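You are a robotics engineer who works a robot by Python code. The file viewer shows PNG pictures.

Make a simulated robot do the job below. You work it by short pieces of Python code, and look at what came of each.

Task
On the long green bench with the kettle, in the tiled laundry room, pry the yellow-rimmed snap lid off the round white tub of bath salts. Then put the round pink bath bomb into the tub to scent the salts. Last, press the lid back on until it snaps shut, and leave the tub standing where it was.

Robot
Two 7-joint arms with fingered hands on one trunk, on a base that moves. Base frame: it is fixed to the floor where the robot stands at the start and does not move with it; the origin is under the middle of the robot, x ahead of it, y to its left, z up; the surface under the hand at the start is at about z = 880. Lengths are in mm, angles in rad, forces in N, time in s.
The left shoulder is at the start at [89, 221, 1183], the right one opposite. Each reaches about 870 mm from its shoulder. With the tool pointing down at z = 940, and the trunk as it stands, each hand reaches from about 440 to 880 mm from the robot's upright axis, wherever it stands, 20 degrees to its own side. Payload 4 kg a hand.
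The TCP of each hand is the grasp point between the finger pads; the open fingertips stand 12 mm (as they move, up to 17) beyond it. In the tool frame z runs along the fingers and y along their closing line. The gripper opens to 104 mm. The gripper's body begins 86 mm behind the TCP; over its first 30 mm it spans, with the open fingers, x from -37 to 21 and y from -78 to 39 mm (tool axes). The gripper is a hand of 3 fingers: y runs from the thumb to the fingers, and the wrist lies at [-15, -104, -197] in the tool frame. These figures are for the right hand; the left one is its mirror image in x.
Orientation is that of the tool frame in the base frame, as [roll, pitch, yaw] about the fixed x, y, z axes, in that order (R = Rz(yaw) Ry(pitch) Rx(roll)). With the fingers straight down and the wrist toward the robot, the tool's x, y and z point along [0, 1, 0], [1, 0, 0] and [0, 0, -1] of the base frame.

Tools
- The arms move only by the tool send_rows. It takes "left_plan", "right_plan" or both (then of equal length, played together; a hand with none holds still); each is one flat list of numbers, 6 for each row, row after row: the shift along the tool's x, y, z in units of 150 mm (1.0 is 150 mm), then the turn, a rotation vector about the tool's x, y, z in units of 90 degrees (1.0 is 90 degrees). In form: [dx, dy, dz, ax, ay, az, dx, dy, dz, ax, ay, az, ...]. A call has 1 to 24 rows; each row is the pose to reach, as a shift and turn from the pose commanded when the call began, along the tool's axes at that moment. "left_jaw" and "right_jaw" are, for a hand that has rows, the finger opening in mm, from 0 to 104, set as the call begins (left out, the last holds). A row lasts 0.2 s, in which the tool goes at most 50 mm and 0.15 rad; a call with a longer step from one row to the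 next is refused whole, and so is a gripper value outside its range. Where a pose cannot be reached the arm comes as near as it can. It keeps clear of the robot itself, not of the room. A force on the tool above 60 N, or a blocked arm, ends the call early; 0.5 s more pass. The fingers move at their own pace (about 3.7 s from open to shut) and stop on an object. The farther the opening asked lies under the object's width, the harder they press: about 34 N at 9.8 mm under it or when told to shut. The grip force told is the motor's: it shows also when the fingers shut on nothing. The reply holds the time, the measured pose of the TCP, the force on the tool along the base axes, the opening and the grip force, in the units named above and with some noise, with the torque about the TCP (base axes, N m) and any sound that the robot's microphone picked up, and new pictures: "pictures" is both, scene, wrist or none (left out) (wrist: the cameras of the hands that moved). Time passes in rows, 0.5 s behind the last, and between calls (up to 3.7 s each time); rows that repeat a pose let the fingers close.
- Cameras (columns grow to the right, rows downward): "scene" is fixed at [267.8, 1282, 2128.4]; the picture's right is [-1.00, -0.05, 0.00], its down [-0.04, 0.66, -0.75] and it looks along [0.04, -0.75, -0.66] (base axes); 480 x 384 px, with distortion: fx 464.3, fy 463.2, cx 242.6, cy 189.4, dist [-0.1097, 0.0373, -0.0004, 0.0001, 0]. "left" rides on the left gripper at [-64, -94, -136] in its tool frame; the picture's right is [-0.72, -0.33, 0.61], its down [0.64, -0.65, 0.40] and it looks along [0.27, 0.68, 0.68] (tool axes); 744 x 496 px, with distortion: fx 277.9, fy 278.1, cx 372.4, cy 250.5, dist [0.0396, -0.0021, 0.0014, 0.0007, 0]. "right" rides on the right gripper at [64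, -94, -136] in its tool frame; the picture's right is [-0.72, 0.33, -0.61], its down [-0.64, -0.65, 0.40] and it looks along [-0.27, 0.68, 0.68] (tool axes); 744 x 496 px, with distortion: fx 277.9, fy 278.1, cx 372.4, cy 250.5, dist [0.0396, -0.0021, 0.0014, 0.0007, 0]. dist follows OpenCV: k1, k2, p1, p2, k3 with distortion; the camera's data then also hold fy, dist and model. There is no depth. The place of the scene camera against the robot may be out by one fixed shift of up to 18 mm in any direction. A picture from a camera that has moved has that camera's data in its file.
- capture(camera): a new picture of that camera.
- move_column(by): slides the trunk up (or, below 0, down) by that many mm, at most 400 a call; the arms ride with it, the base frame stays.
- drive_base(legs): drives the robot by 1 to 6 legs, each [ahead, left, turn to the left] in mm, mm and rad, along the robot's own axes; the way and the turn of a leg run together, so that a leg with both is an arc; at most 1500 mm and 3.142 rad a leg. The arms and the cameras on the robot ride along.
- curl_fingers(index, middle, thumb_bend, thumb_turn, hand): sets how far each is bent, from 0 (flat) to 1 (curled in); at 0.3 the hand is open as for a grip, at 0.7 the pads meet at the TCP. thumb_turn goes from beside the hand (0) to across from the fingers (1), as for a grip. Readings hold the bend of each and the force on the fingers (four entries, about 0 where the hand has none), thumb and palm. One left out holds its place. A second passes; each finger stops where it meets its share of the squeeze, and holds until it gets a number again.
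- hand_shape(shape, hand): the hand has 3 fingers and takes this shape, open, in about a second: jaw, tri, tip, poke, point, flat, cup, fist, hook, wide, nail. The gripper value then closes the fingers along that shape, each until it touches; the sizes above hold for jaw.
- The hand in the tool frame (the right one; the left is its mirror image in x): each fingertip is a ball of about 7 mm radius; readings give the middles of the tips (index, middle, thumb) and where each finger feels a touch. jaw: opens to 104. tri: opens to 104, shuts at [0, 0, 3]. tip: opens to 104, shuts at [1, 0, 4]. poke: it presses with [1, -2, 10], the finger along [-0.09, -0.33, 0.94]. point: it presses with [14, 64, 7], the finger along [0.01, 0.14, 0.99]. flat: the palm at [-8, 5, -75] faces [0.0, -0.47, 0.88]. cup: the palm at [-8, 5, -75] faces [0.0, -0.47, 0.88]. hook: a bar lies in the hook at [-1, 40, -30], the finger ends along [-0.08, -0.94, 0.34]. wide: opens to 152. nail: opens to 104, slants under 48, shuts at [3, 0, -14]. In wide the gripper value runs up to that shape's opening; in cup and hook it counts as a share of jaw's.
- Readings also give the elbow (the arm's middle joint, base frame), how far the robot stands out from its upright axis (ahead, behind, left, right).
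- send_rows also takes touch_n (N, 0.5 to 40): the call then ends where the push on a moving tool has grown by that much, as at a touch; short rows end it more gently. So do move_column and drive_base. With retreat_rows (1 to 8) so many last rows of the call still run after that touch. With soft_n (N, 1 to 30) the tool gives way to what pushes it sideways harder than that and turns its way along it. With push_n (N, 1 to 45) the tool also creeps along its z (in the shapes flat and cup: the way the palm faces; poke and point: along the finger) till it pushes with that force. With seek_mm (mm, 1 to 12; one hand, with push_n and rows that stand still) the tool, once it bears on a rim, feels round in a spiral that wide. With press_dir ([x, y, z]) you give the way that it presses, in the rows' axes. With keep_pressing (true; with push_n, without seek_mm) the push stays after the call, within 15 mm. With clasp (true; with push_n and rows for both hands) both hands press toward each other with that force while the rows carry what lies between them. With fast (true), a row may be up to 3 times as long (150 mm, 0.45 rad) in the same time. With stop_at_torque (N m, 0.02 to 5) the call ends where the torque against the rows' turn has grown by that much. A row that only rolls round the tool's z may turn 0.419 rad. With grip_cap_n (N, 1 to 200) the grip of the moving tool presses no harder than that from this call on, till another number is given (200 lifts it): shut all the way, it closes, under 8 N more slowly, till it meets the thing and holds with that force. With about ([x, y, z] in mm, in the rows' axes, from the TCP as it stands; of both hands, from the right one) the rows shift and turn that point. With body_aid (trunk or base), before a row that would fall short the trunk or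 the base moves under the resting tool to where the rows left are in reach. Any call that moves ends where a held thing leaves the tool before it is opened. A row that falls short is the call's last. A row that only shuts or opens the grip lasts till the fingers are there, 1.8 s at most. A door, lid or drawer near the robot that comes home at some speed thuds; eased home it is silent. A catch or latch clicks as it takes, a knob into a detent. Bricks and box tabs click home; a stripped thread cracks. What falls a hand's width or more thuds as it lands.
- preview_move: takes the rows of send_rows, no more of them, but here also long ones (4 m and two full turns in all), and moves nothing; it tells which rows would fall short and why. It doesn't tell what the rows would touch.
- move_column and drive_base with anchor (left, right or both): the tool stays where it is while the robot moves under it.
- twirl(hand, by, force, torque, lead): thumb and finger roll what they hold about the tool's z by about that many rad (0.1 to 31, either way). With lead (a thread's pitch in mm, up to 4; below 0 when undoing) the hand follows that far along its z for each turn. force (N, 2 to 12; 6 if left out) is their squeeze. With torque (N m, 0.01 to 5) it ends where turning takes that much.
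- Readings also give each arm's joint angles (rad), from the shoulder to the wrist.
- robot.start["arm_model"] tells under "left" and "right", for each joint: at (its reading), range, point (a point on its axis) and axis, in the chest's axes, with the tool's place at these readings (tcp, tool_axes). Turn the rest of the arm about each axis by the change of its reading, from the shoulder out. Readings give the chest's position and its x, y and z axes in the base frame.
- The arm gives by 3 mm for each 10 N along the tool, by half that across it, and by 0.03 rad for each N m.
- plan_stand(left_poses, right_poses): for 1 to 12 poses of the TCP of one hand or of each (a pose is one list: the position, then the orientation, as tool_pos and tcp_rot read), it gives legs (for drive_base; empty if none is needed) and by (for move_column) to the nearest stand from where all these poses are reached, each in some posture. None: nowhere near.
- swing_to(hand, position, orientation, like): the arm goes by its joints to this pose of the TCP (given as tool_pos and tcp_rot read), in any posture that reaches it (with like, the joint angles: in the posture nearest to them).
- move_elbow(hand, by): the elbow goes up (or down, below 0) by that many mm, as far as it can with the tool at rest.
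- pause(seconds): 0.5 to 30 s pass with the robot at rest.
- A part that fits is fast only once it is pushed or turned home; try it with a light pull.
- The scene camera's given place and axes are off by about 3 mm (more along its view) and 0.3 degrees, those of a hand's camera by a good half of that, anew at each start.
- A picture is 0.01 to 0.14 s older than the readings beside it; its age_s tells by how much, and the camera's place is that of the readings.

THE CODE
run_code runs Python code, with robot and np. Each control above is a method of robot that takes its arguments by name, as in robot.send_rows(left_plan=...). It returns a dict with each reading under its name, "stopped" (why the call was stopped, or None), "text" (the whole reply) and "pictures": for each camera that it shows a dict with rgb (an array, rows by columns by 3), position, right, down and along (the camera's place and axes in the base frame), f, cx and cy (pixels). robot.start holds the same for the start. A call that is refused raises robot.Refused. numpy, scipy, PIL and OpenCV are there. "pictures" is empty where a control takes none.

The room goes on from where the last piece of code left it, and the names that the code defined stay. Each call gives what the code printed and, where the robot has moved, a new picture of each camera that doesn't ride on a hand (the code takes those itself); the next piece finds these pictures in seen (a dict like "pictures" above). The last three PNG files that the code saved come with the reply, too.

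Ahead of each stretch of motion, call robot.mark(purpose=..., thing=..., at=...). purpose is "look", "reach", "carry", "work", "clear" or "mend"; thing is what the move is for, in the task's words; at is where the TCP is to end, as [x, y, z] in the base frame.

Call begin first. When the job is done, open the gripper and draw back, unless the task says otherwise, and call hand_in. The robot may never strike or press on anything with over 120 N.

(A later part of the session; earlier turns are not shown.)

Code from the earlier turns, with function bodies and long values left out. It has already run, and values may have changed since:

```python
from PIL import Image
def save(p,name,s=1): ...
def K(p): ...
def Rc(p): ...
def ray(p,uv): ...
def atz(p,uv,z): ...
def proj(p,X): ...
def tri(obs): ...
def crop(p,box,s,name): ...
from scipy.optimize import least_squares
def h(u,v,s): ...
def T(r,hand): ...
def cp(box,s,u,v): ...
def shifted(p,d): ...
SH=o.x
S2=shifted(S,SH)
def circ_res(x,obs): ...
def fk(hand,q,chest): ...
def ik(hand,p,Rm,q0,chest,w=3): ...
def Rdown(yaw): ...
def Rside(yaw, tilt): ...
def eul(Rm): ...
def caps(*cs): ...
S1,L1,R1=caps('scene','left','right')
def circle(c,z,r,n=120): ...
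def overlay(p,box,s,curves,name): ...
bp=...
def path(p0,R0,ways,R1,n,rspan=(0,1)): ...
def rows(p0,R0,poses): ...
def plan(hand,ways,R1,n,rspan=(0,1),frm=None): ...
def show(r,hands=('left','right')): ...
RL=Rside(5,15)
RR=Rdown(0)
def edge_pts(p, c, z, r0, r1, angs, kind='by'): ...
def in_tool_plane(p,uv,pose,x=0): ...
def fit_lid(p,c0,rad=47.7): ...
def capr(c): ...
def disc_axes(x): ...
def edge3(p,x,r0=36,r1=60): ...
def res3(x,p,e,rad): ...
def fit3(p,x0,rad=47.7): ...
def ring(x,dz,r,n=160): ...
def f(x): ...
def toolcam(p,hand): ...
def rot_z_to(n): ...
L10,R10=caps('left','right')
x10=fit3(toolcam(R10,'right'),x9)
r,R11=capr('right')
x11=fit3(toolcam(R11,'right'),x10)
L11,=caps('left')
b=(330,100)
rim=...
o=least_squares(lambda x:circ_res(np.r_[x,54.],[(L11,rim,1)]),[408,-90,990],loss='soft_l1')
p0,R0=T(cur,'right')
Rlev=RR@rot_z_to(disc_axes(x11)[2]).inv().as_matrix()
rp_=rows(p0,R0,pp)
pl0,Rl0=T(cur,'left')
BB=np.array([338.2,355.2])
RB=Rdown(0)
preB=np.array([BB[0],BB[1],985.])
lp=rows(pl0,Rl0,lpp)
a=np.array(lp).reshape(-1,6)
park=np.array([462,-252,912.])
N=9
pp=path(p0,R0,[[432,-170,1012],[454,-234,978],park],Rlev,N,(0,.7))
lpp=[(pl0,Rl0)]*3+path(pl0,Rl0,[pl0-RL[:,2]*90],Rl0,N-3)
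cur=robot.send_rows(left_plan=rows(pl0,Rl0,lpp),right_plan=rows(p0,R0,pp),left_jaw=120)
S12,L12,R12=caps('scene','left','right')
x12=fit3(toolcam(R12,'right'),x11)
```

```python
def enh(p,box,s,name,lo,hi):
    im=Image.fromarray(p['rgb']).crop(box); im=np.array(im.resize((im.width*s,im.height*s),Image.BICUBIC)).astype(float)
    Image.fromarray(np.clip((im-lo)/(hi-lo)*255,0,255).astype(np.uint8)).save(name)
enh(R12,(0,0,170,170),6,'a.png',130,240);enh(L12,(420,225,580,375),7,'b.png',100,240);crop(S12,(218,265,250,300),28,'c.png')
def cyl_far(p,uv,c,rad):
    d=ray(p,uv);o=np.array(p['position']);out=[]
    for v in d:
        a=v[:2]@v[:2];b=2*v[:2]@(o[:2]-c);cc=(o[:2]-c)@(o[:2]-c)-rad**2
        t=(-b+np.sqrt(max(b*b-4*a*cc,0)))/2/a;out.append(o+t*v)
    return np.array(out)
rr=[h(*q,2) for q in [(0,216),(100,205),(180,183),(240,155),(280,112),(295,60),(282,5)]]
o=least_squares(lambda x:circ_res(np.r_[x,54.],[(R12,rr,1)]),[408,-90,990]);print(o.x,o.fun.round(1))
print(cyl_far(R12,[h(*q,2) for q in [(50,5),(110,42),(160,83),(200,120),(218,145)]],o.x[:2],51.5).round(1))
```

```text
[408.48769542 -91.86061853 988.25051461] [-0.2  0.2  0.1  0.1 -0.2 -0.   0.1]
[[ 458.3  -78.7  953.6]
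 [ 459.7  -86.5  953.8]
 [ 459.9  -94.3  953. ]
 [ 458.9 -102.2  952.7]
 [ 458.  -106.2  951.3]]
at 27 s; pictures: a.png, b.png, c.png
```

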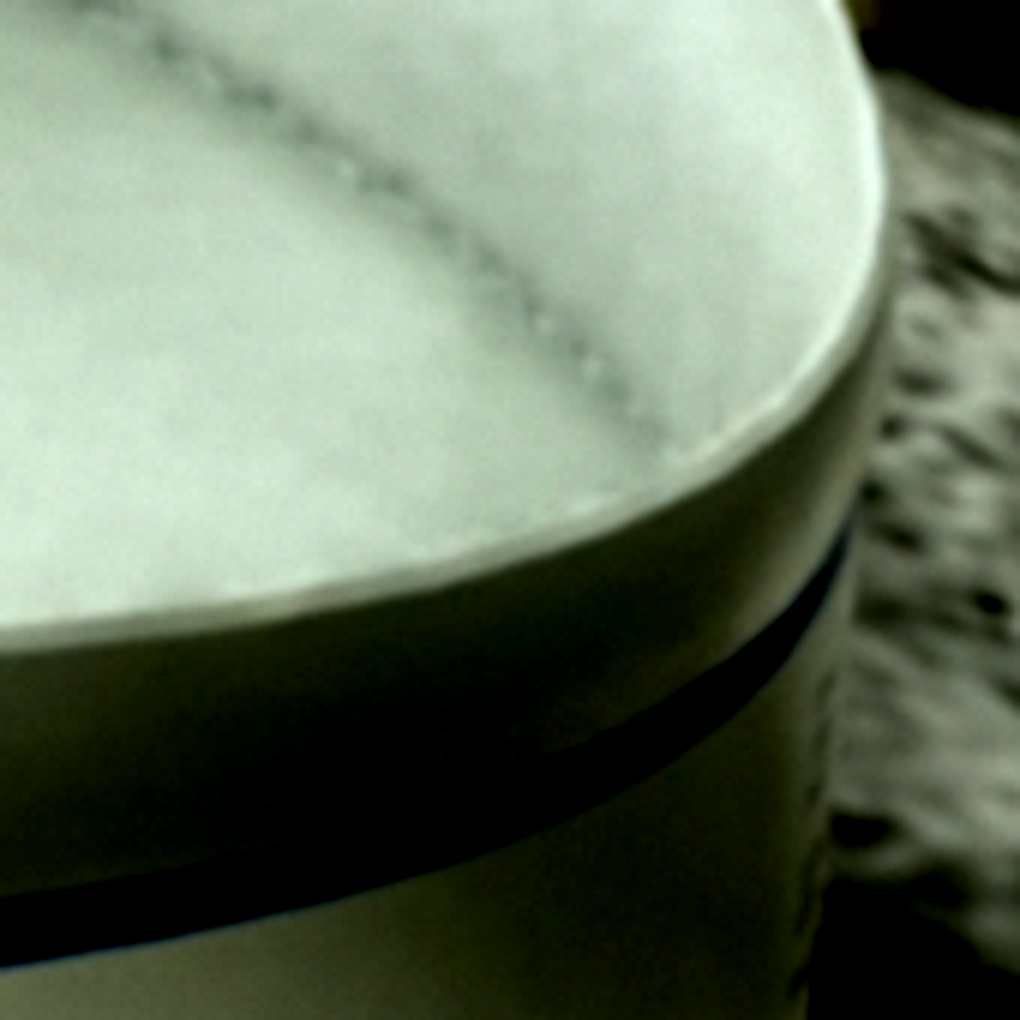

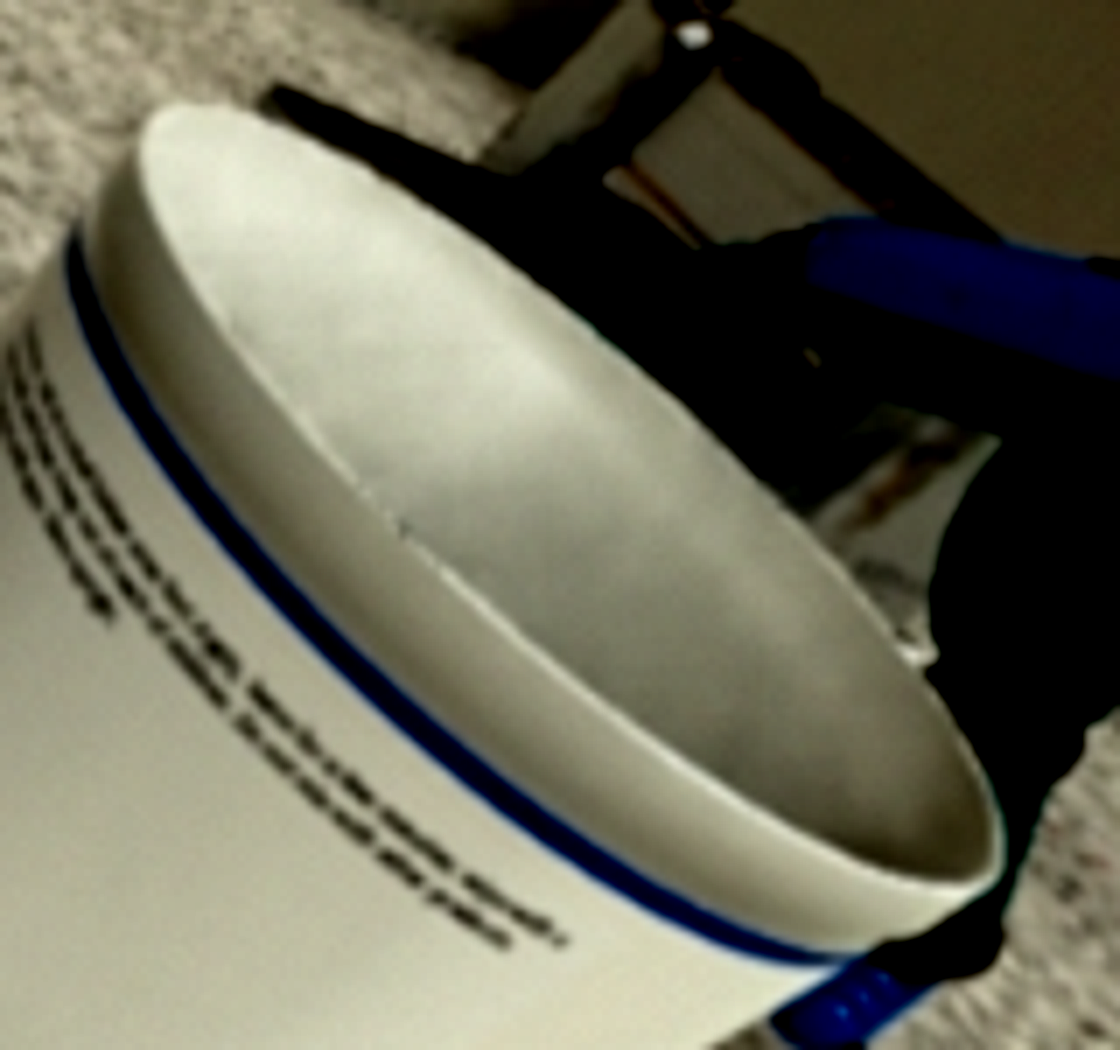

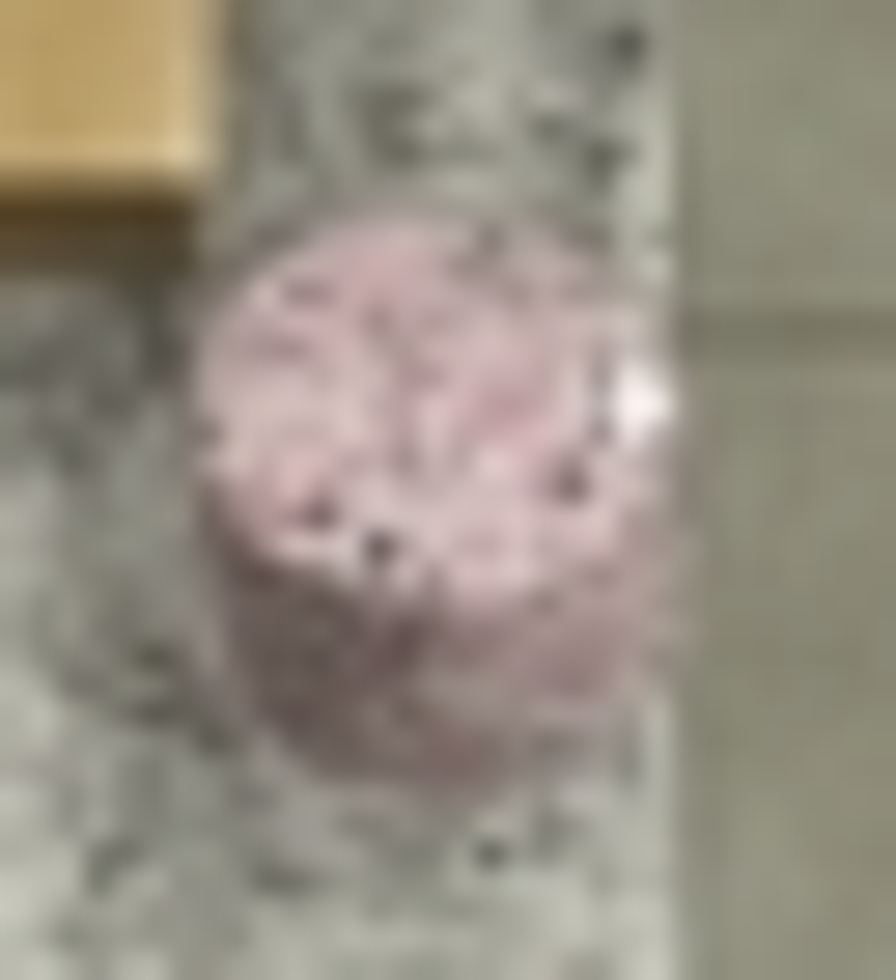

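```python
preB=np.array([339,352,968.])
robot.mark(purpose='reach',thing='pink bath bomb',at=preB.tolist())
cur=robot.send_rows(left_plan=plan('left',[[372,190,1005],preB],RB,13),left_jaw=84);show(cur)
S13,L13,R13=caps('scene','left','right');x13=fit3(toolcam(R13,'right'),x12)
crop(S13,(195,220,275,310),12,'a.png');save(L13,'left.png',2)
```

```text
stopped: None
clock: 31.1
left_tool_pos: [335.8, 350.4, 968.7]
left_tcp_rot: [3.14, 0.004, 1.567]
left_force: [-1.0, 0.5, 0.5]
left_ft_torque: [-0.03, 0.01, 0.01]
left_grip_width: 84.4
left_grasp_force: 0.1
left_shape: wide
left_bend: [0.38, 0.38, 0.37, 0.98]
left_finger forces: [0.0, 0.1, 0.0, 0.0, 0.0, 0.1]
left_fingertips: [[-6.4, 49.6, 5.2], [10.9, 49.0, 3.9], [0.4, -49.7, 2.3]]
left_joint angles: [0.269, 1.358, -0.162, 2.096, 1.056, -1.23, 0.674]
left_elbow: [-42.8, 533.2, 1113.3]
right_tool_pos: [467.2, -251.7, 910.8]
right_tcp_rot: [3.099, -0.081, 1.574]
right_force: [-0.6, 0.7, 0.0]
right_ft_torque: [0.03, -0.02, 0.01]
right_grip_width: 110.0
right_grasp_force: 5.9
right_shape: wide
right_bend: [0.26, 0.29, 0.16, 0.97]
right_finger forces: [7.0, 2.2, 0.0, 0.1, 9.0, 0.0]
right_fingertips: [[6.0, 64.4, 1.1], [-10.4, 60.7, 3.3], [-0.8, -66.1, -1.8]]
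right_touch: [[6.3, 55.0, -8.4], [-9.8, 56.1, 0.0], [-0.1, -58.4, -11.3]]
right_joint angles: [1.075, 1.187, -1.175, 1.705, 0.977, -0.883, 0.983]
right_elbow: [98.1, -471.2, 1161.9]
left joints allow a turn about the tool's z of: [3.491, -2.269]
robot x, y, heading: [-187.8, -2.1, -0.004]
chest position: [-188.3, 0.7, 1171.4]
  lid [-1.3 -2.8 -9.6] normal tilt deg [-5.4 -1.8] 58 0.05
at 31 s; pictures: scene, a.png, left.png
```

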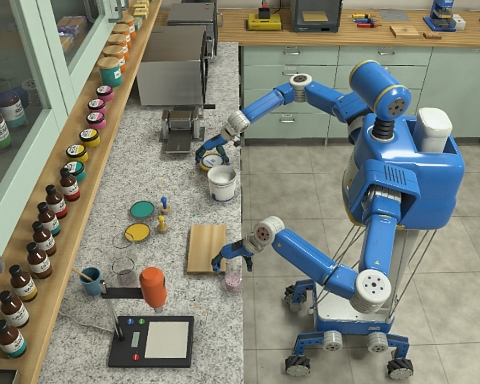

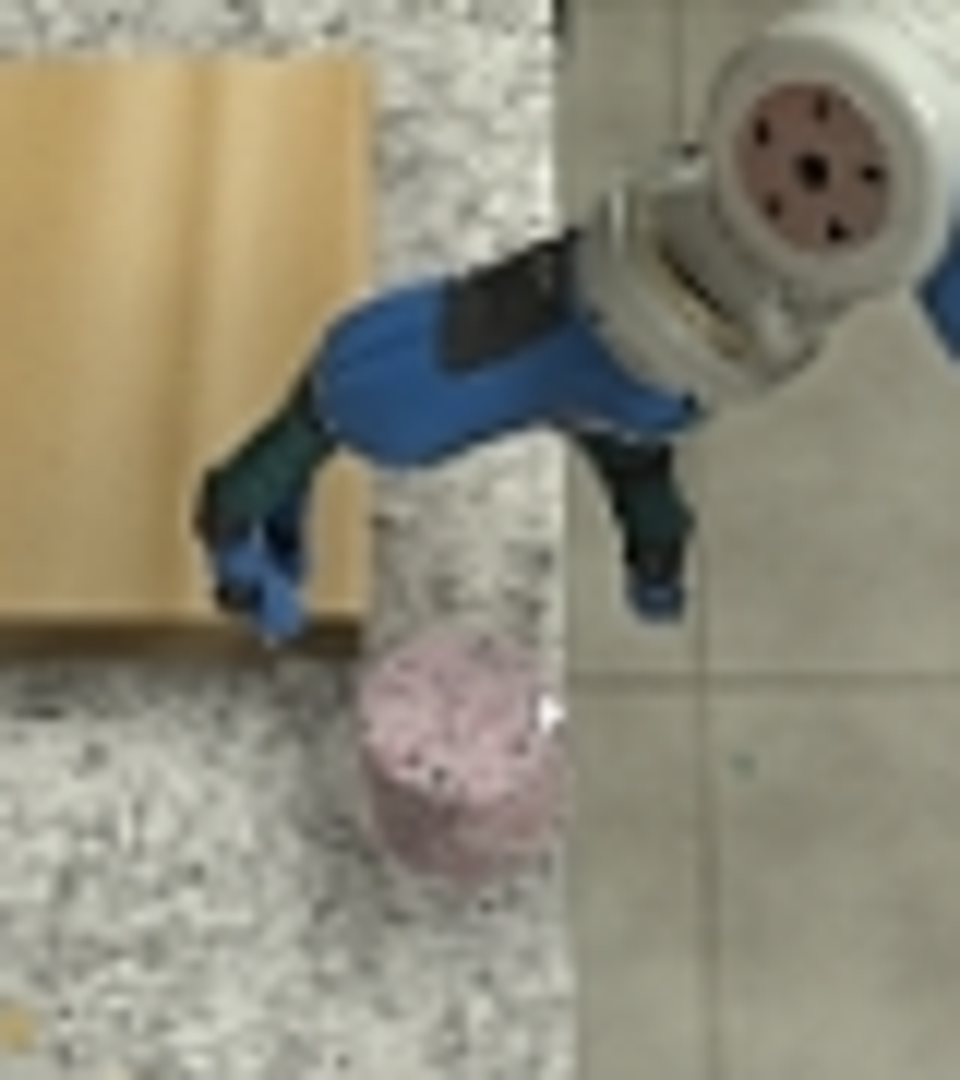

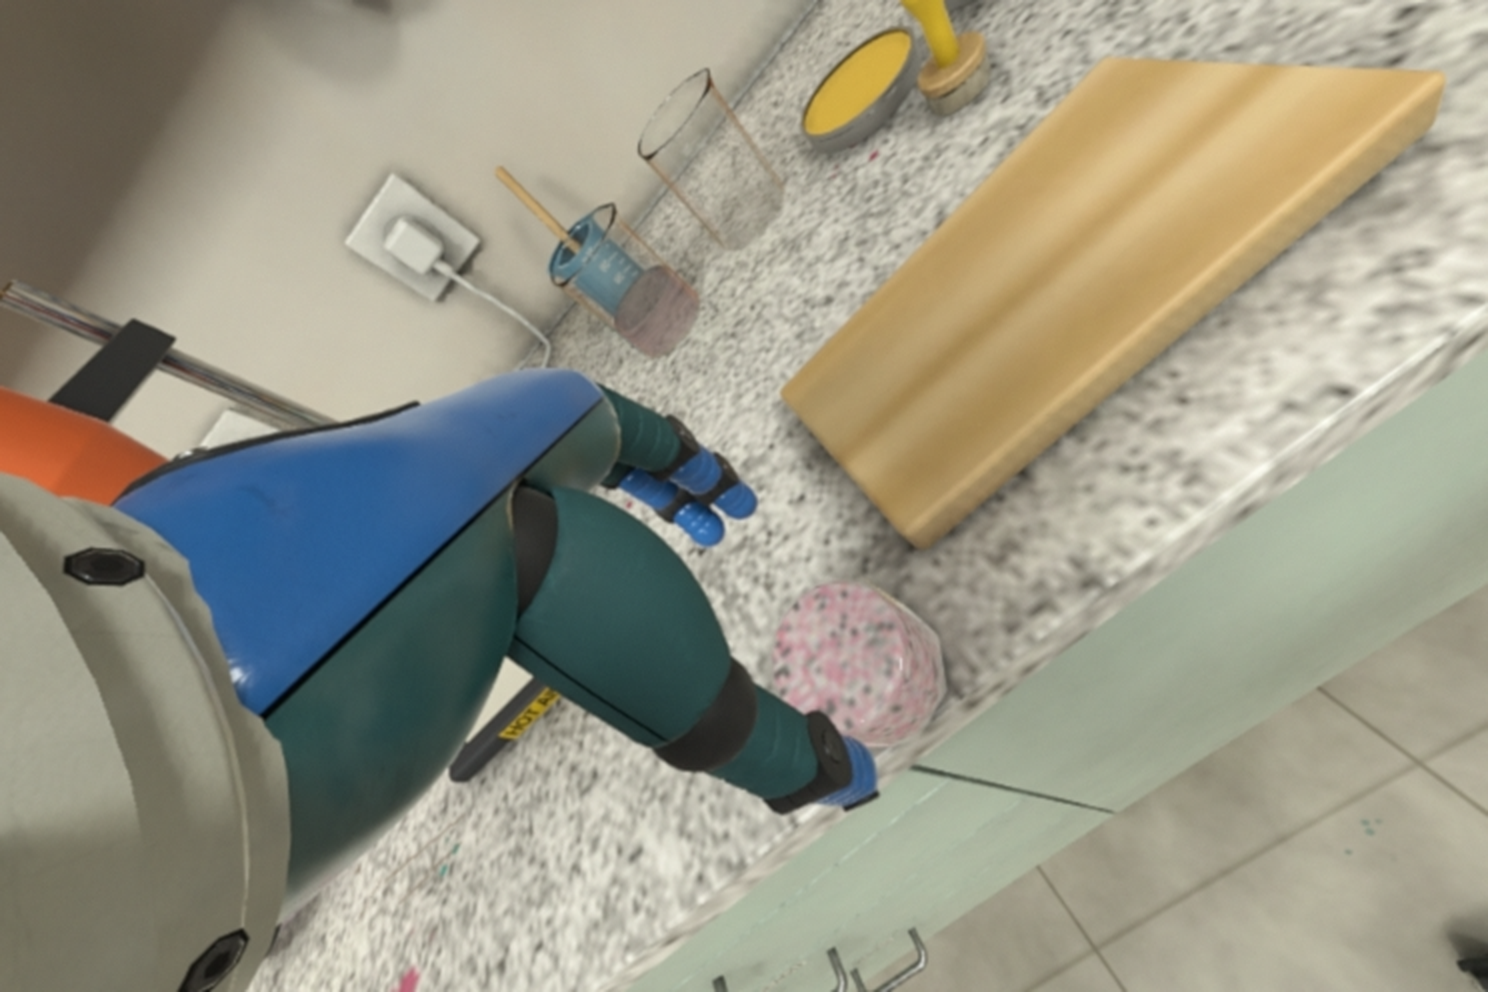

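```python
crop(L13,(375,280,485,390),10,'a.png')
overlay(L13,(375,280,485,390),10,[circle(BB,928,27),circle(BB,884,27)],'b.png')
print(tri([(L13,h(916,530,2)),(L1,h(996,742,2))]))
```

```text
(array([372.71807594, 308.5873667 , 895.32676043]), [array([-2.4,  0.8]), array([ 1.4, -0.3])])
at 31 s; pictures: a.png, b.png
```

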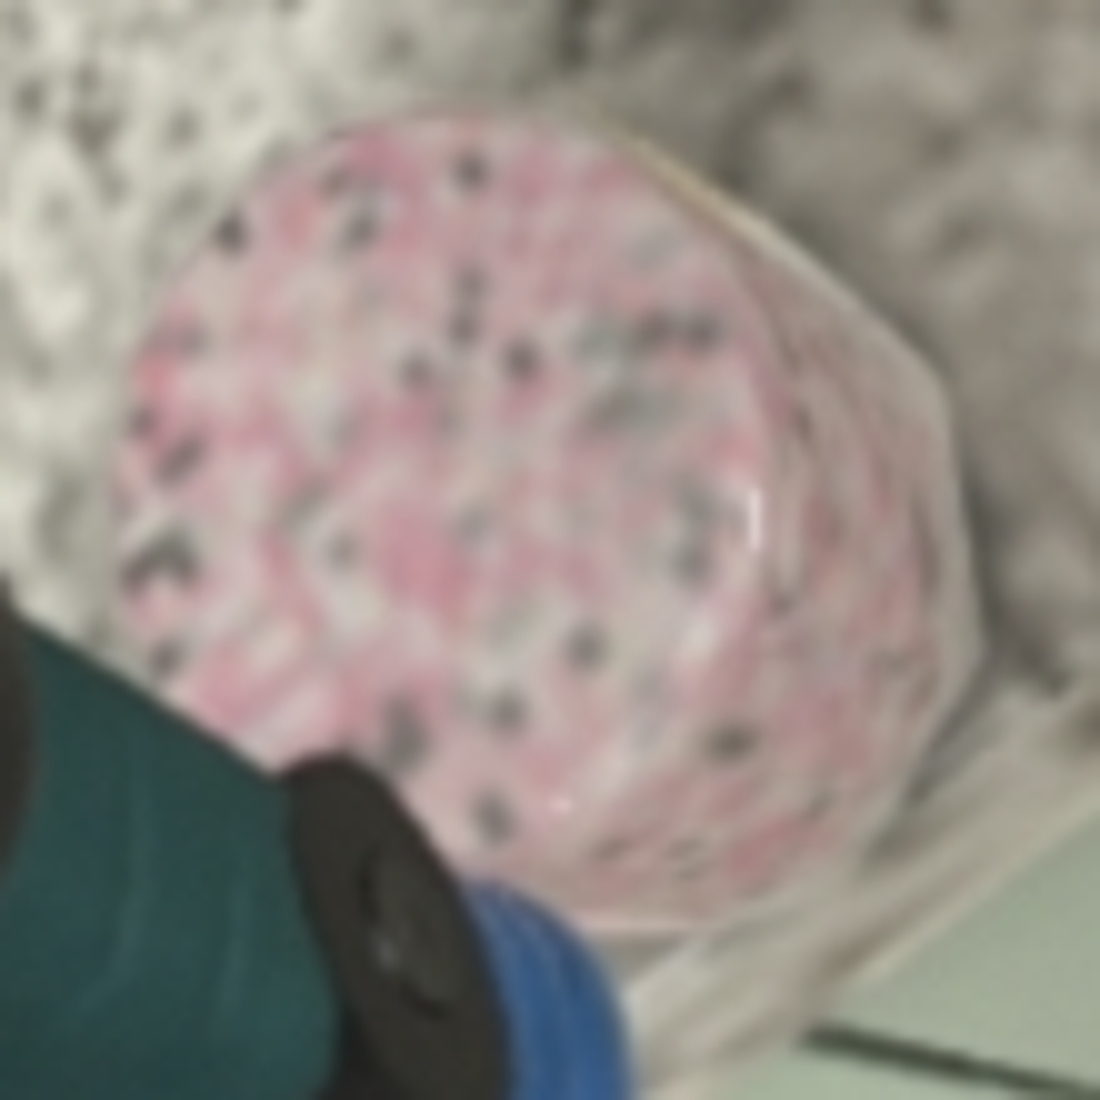

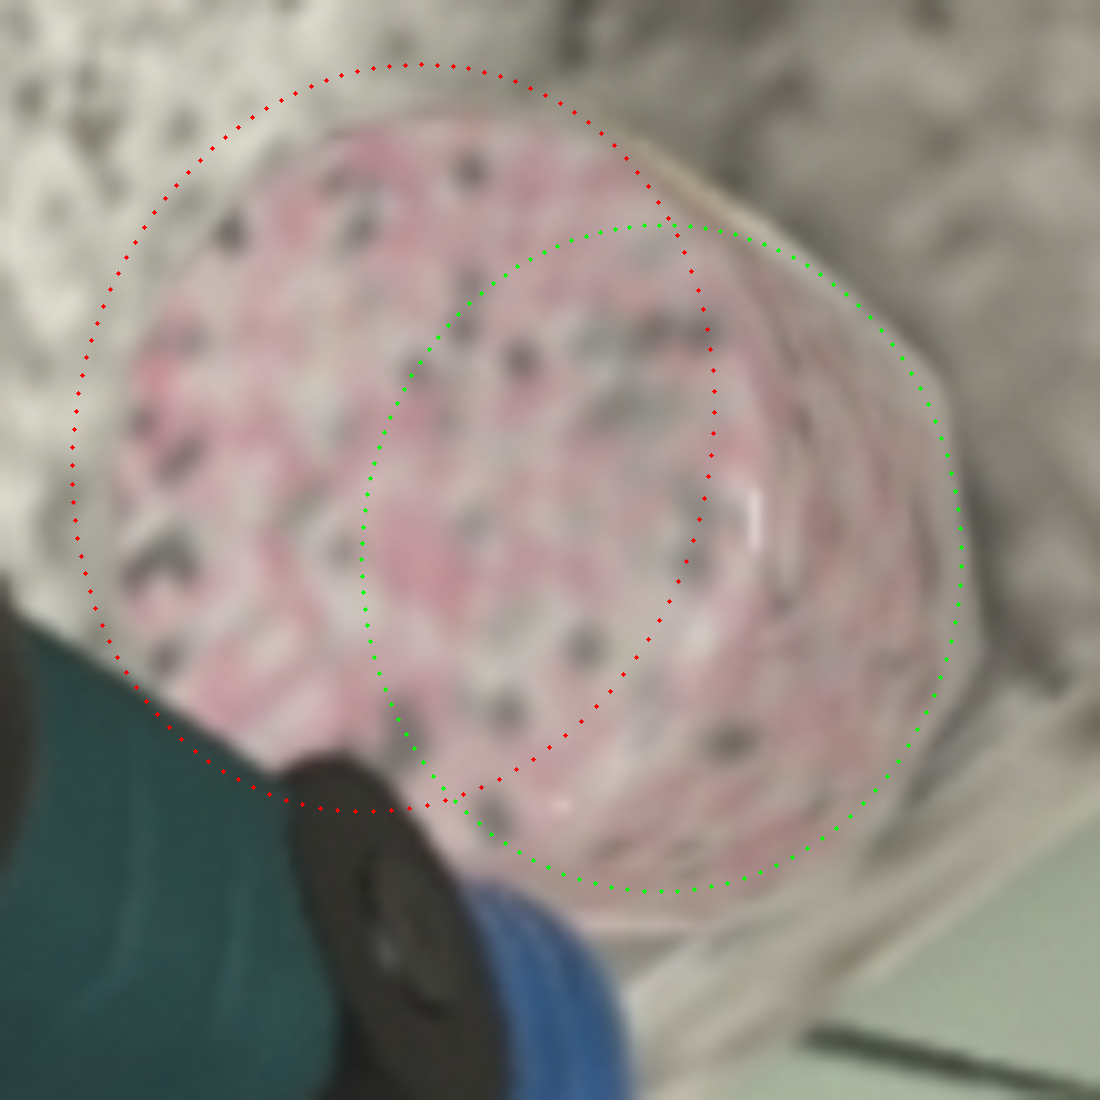

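```python
b=(375,280)
top=[cp(b,10,*q) for q in [(110,520),(130,370),(200,235),(300,155),(450,115),(600,145),(710,235),(770,370),(775,520),(725,670),(630,785),(530,850),(125,640)]]
bot=[cp(b,10,*q) for q in [(900,400),(935,520),(938,640),(885,780),(800,870),(700,912)]]
for zb in [882,884,886]:
    f=lambda x:np.r_[circ_res(x,[(L13,top,1)]),circ_res(np.r_[x[:2],zb+1,x[3]],[(L13,bot,1)])]
    o=least_squares(f,[338,355,920,27]);print(zb,o.x.round(1),o.fun.std())
for a_,b_,s_ in [((230,232),(256,275),None),((518,358),(493,432),None),((586,645),(563,648),None),((400,735),(425,692),(572,482))]:
    print(tri([(L13,cp(b,10,*a_)),(L1,cp((445,370),12,*b_))]))
bs2=[cp((218,265),28,*q) for q in [(195,400),(260,270),(420,212),(590,265),(668,400),(610,545),(440,610),(265,545)]]
o=least_squares(circ_res,[340,350,925,27],args=([(L13,top,1),(S2,bs2,.5),(L1,bp,.5)],));print(o.x.round(1),o.fun.std())
```

```text
882 [339.9 358.9 914.3  29.1] 0.3688035577619359
884 [339.  358.3 916.1  28.9] 0.3654988663841457
886 [338.1 357.7 917.8  28.6] 0.3621941750063479
(array([367.35932109, 364.50553241, 913.73916426]), [array([-0.3,  0.2]), array([ 0.2, -0.2])])
(array([341.1791464 , 347.48855389, 915.98320352]), [array([-0.8,  0.5]), array([ 0.4, -0.3])])
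(array([321.44882036, 354.34314581, 913.35518536]), [array([-0.5,  0.4]), array([ 0.3, -0.2])])
(array([324.51909866, 371.50776293, 911.99044976]), [array([-0.7,  0.7]), array([ 0.4, -0.4])])
[335.9 355.  924.1  27.6] 1.1012142325176177
at 31 s; pictures: none, as the robot has not moved
```

```python
GB=np.array([339.5,356.5,905.])
robot.mark(purpose='reach',thing='pink bath bomb',at=GB.tolist())
cur=robot.send_rows(left_plan=plan('left',[[339,355.5,940],GB],RB,5),left_jaw=76);show(cur,('left',))
if cur['stopped'] is None and max(cur['left_finger forces'])<1:
    cur=robot.send_rows(left_plan=[0]*6,left_jaw=46,grip_cap_n=9);show(cur)
S14,L14,R14=caps('scene','left','right');x14=fit3(toolcam(R14,'right'),x13)
crop(S14,(195,220,275,310),12,'a.png');save(L14,'left.png',2)
```

```text
stopped: None
clock: 32.5
left_tool_pos: [339.1, 357.7, 903.6]
left_tcp_rot: [-3.14, -0.006, 1.576]
left_force: [0.2, -0.1, -0.7]
left_ft_torque: [-0.01, -0.01, -0.01]
left_grip_width: 73.7
left_grasp_force: 0.0
left_shape: wide
left_bend: [0.41, 0.41, 0.42, 0.99]
left_finger forces: [0.0, 0.0, 0.0, 0.0, 0.0, 0.0]
left_fingertips: [[-5.8, 44.8, 4.1], [11.7, 45.1, 3.6], [0.3, -45.8, 3.2]]
left_joint angles: [0.204, 1.276, -0.25, 2.051, 0.908, -1.138, 0.672]
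left_elbow: [-50.1, 527.9, 1082.9]
left joints allow a turn about the tool's z of: [3.491, -2.269]
robot x, y, heading: [-187.8, -2.1, -0.004]
chest position: [-188.3, 0.8, 1171.4]
stopped: None
clock: 33.8
left_tool_pos: [339.1, 357.9, 903.2]
left_tcp_rot: [-3.14, -0.006, 1.576]
left_force: [-0.7, 0.9, 0.2]
left_mean force: [-0.07, 0.25, -0.09]
left_ft_torque: [0.0, 0.02, 0.01]
left_grip_width: 46.2
left_grasp_force: 0.0
left_shape: wide
left_bend: [0.52, 0.52, 0.53, 1.0]
left_finger forces: [0.0, 0.1, 0.0, 0.1, 0.0, 0.1]
left_fingertips: [[-6.1, 30.1, 4.4], [11.2, 29.9, 4.5], [0.4, -31.0, 2.8]]
left_joint angles: [0.202, 1.276, -0.25, 2.049, 0.906, -1.136, 0.672]
left_elbow: [-50.1, 527.9, 1082.9]
right_tool_pos: [467.1, -251.8, 910.8]
right_tcp_rot: [3.099, -0.081, 1.574]
right_force: [-0.1, 0.2, 0.3]
right_mean force: [-0.03, 0.15, -0.17]
right_ft_torque: [0.0, -0.04, 0.01]
right_grip_width: 111.6
right_grasp_force: 6.6
right_shape: wide
right_bend: [0.26, 0.29, 0.12, 0.97]
right_finger forces: [7.2, 2.2, 0.0, 0.0, 9.2, 0.1]
right_fingertips: [[5.3, 64.8, 0.8], [-10.4, 60.7, 3.3], [0.9, -65.2, -2.4]]
right_touch: [[6.1, 56.2, -7.7], [-10.3, 56.2, 0.1], [0.2, -59.2, -11.2]]
right_joint angles: [1.075, 1.187, -1.175, 1.705, 0.977, -0.883, 0.983]
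right_elbow: [98.1, -471.2, 1161.9]
left joints allow a turn about the tool's z of: [3.491, -2.269]
robot x, y, heading: [-187.8, -2.1, -0.004]
chest position: [-188.3, 0.7, 1171.4]
  lid [ -1.3  -2.7 -10.1] normal tilt deg [-6.  -2.4] 56 0.04
at 34 s; pictures: scene, a.png, left.png
```

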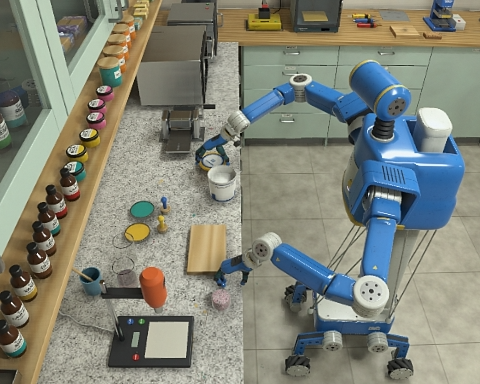

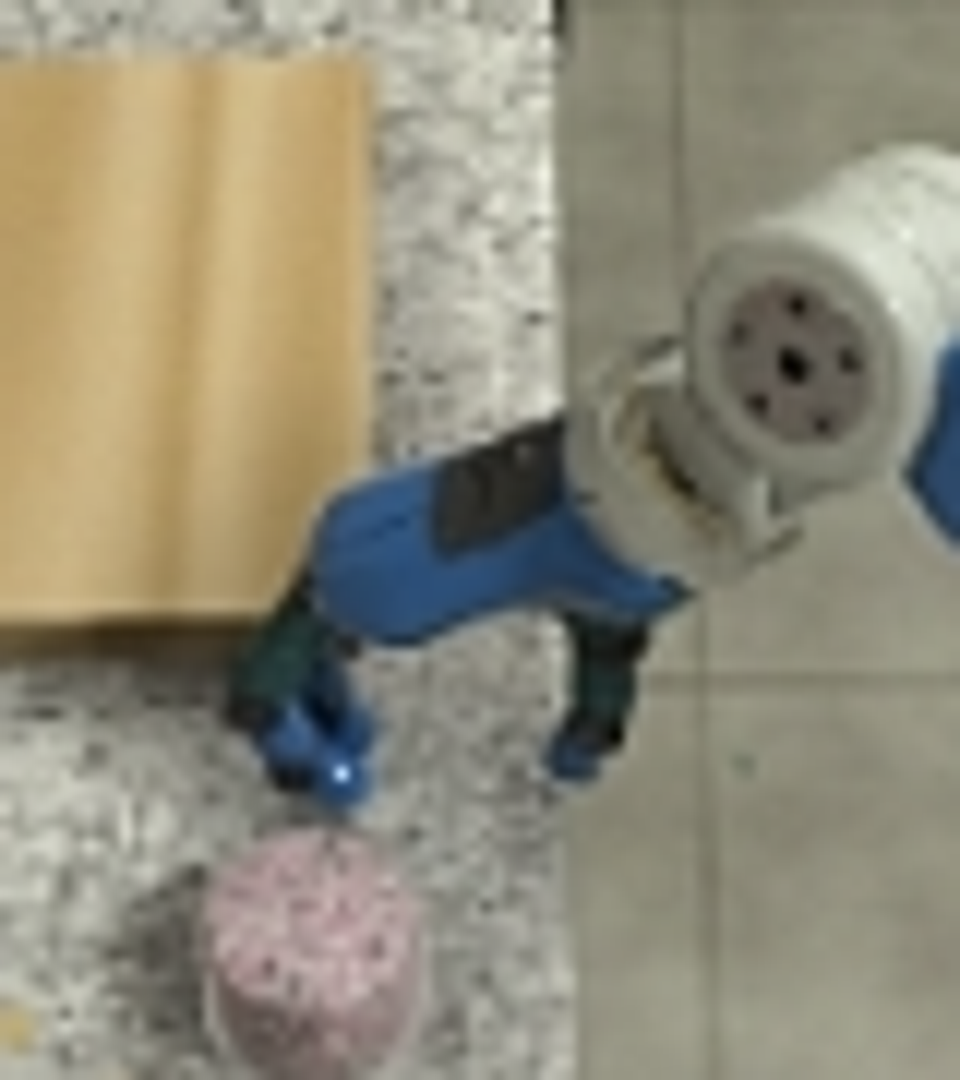

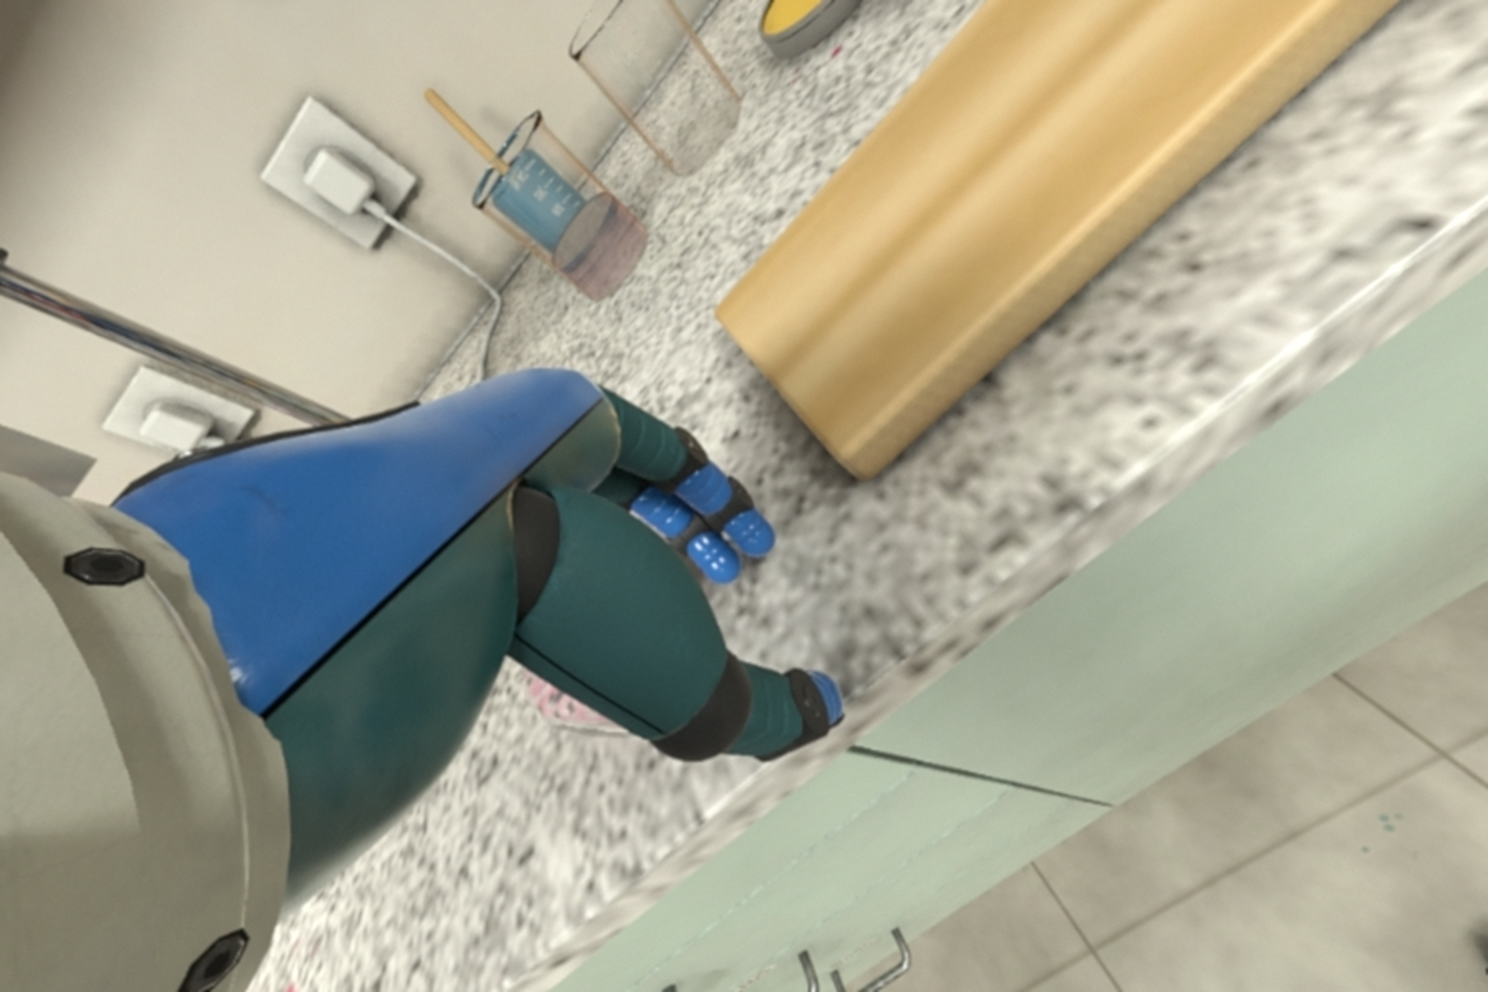

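```python
def avgcap(c,n=6):
    ps=caps(*[c]*n);q=dict(ps[0]);q['rgb']=np.mean([p['rgb'] for p in ps],0).round().astype(np.uint8);return q
S15=avgcap('scene');L15=avgcap('left',2)
p0,R0=T(cur,'left');tips=p0+np.array(cur['left_fingertips'])@R0.T;print(tips.round(1))
overlay(shifted(S15,SH),(200,260,260,320),18,[tips,circle([339,358.3],916,28.5,40),circle([339,358.3],884,28.5,40)],'a.png')
overlay(shifted(S13,SH),(200,260,260,320),18,[np.array([335.8,350.4,968.7])+np.array([[-6.4,49.6,5.2],[10.9,49,3.9],[.4,-49.7,2.3]])@RB.T,circle([339,358.3],916,28.5,40),circle([339,358.3],884,28.5,40)],'b.png')
crop(L15,(240,220,460,400),6,'c.png')
```

```text
[[369.2 352.  898.7]
 [368.9 369.3 898.7]
 [308.1 358.2 900.5]]
at 34 s; pictures: a.png, b.png, c.png
```

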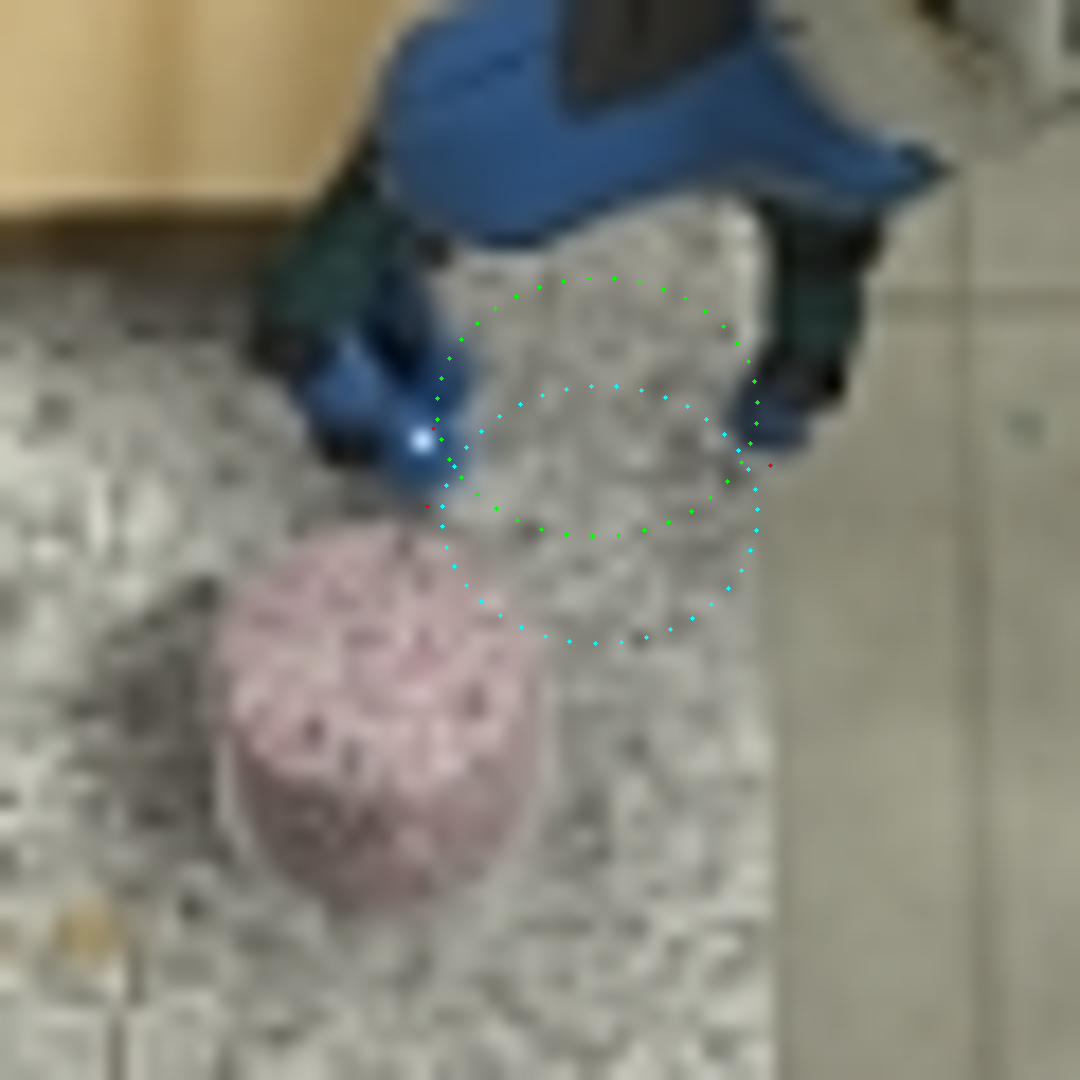

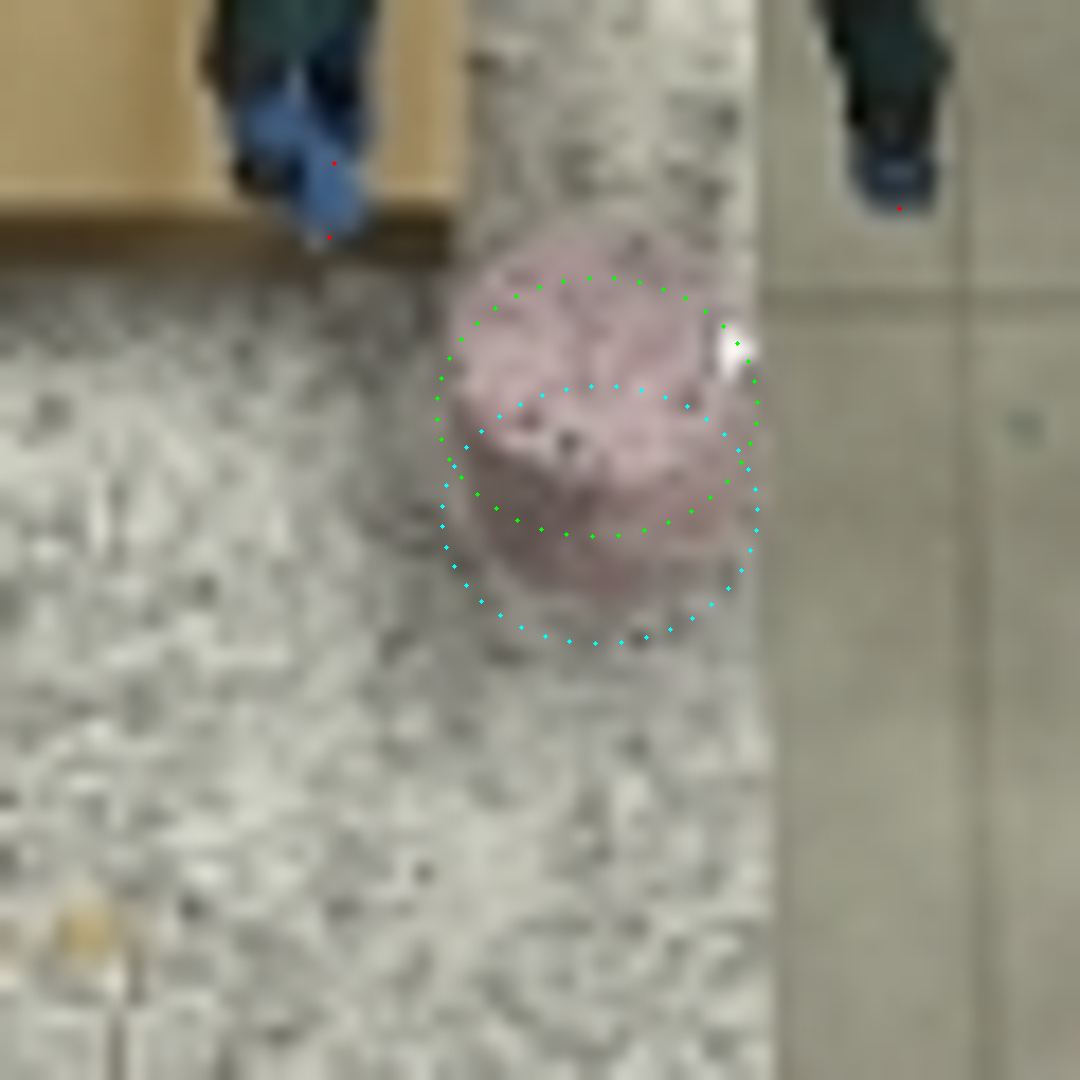

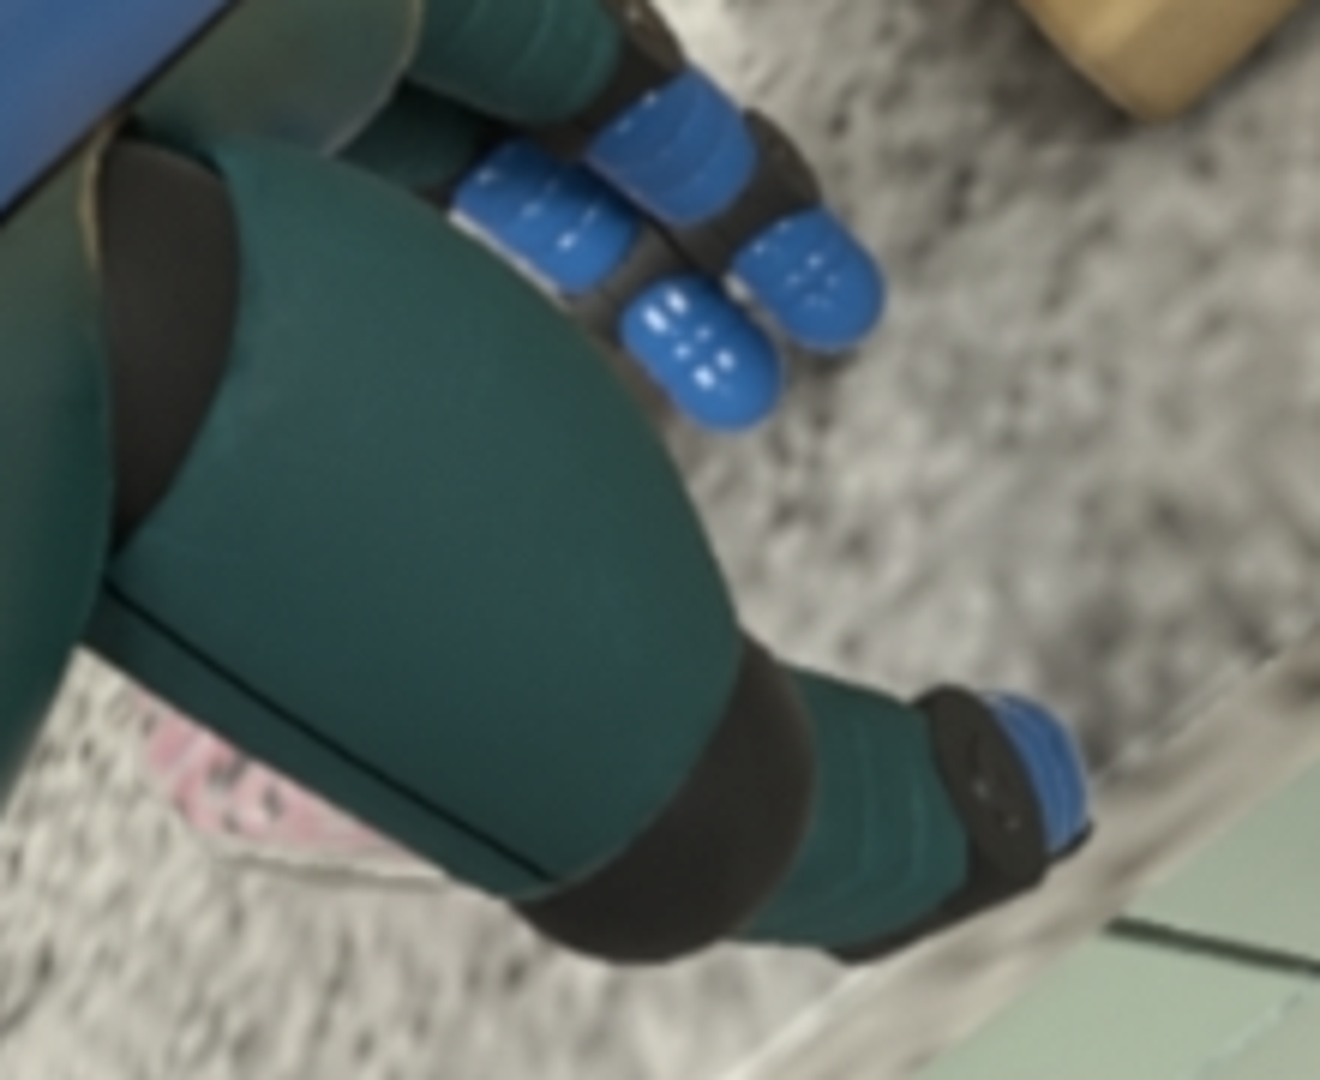

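```python
Sx=shifted(S15,SH)
old=atz(Sx,[cp((200,260),18,599,355)],916)[0];new=atz(Sx,[cp((200,260),18,378,657)],916)[0]
BB2=np.array([339,358.3])+(new-old)[:2];print(old,new,BB2)
p0,R0=T(cur,'left');preB=np.array([BB2[0],BB2[1]-2,945.])
robot.mark(purpose='mend',thing='pink bath bomb',at=preB.tolist())
pp=path(p0,R0,[p0+[2,2,26],p0+[14,22,43],preB],RB,7);print([p.round().tolist() for p,_ in pp])
cur=robot.send_rows(left_plan=rows(p0,R0,pp),left_jaw=80);show(cur)
S16,L16,R16=caps('scene','left','right');x16=fit3(toolcam(R16,'right'),x14)
crop(S16,(190,250,260,320),15,'a.png');overlay(L16,(350,255,480,385),8,[circle(BB2,916,28.9),circle(BB2,885,28.9)],'b.png')
```

```text
[339.44050872 347.0749661  916.        ] [373.20259396 414.40496423 916.        ] [372.76208524 425.62999813]
[[339.0, 357.0, 913.0], [341.0, 359.0, 927.0], [347.0, 369.0, 940.0], [356.0, 385.0, 948.0], [364.0, 402.0, 949.0], [369.0, 415.0, 947.0], [373.0, 424.0, 945.0]]
stopped: None
clock: 35.5
left_tool_pos: [373.6, 423.4, 944.1]
left_tcp_rot: [-3.137, 0.003, 1.577]
left_force: [1.0, -0.1, -0.8]
left_ft_torque: [0.03, 0.05, 0.01]
left_grip_width: 79.9
left_grasp_force: 0.0
left_shape: wide
left_bend: [0.4, 0.39, 0.39, 0.99]
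left_finger forces: [0.0, 0.1, 0.1, 0.0, 0.1, 0.0]
left_fingertips: [[-5.9, 46.7, 4.1], [10.4, 47.3, 4.2], [0.1, -47.9, 2.6]]
left_joint angles: [0.272, 1.332, -0.18, 1.831, 1.124, -1.114, 0.435]
left_elbow: [-40.1, 530.6, 1105.5]
right_tool_pos: [467.2, -251.6, 910.8]
right_tcp_rot: [3.099, -0.081, 1.574]
right_force: [-0.2, -0.1, 0.3]
right_ft_torque: [-0.01, 0.01, 0.02]
right_grip_width: 111.6
right_grasp_force: 6.1
right_shape: wide
right_bend: [0.26, 0.29, 0.12, 0.97]
right_finger forces: [7.2, 2.2, 0.0, 0.0, 9.1, 0.0]
right_fingertips: [[5.3, 64.8, 0.8], [-10.4, 60.7, 3.3], [0.9, -65.2, -2.4]]
right_touch: [[5.9, 56.0, -7.9], [-10.3, 56.1, 0.6], [0.0, -58.8, -11.1]]
right_joint angles: [1.075, 1.187, -1.175, 1.705, 0.977, -0.883, 0.983]
right_elbow: [98.1, -471.2, 1161.9]
left joints allow a turn about the tool's z of: [2.967, -2.793]
robot x, y, heading: [-187.8, -2.1, -0.004]
chest position: [-188.2, 1.0, 1171.4]
  lid [ -1.3  -2.7 -10.1] normal tilt deg [-6.  -2.4] 56 0.04
at 36 s; pictures: scene, a.png, b.png
```

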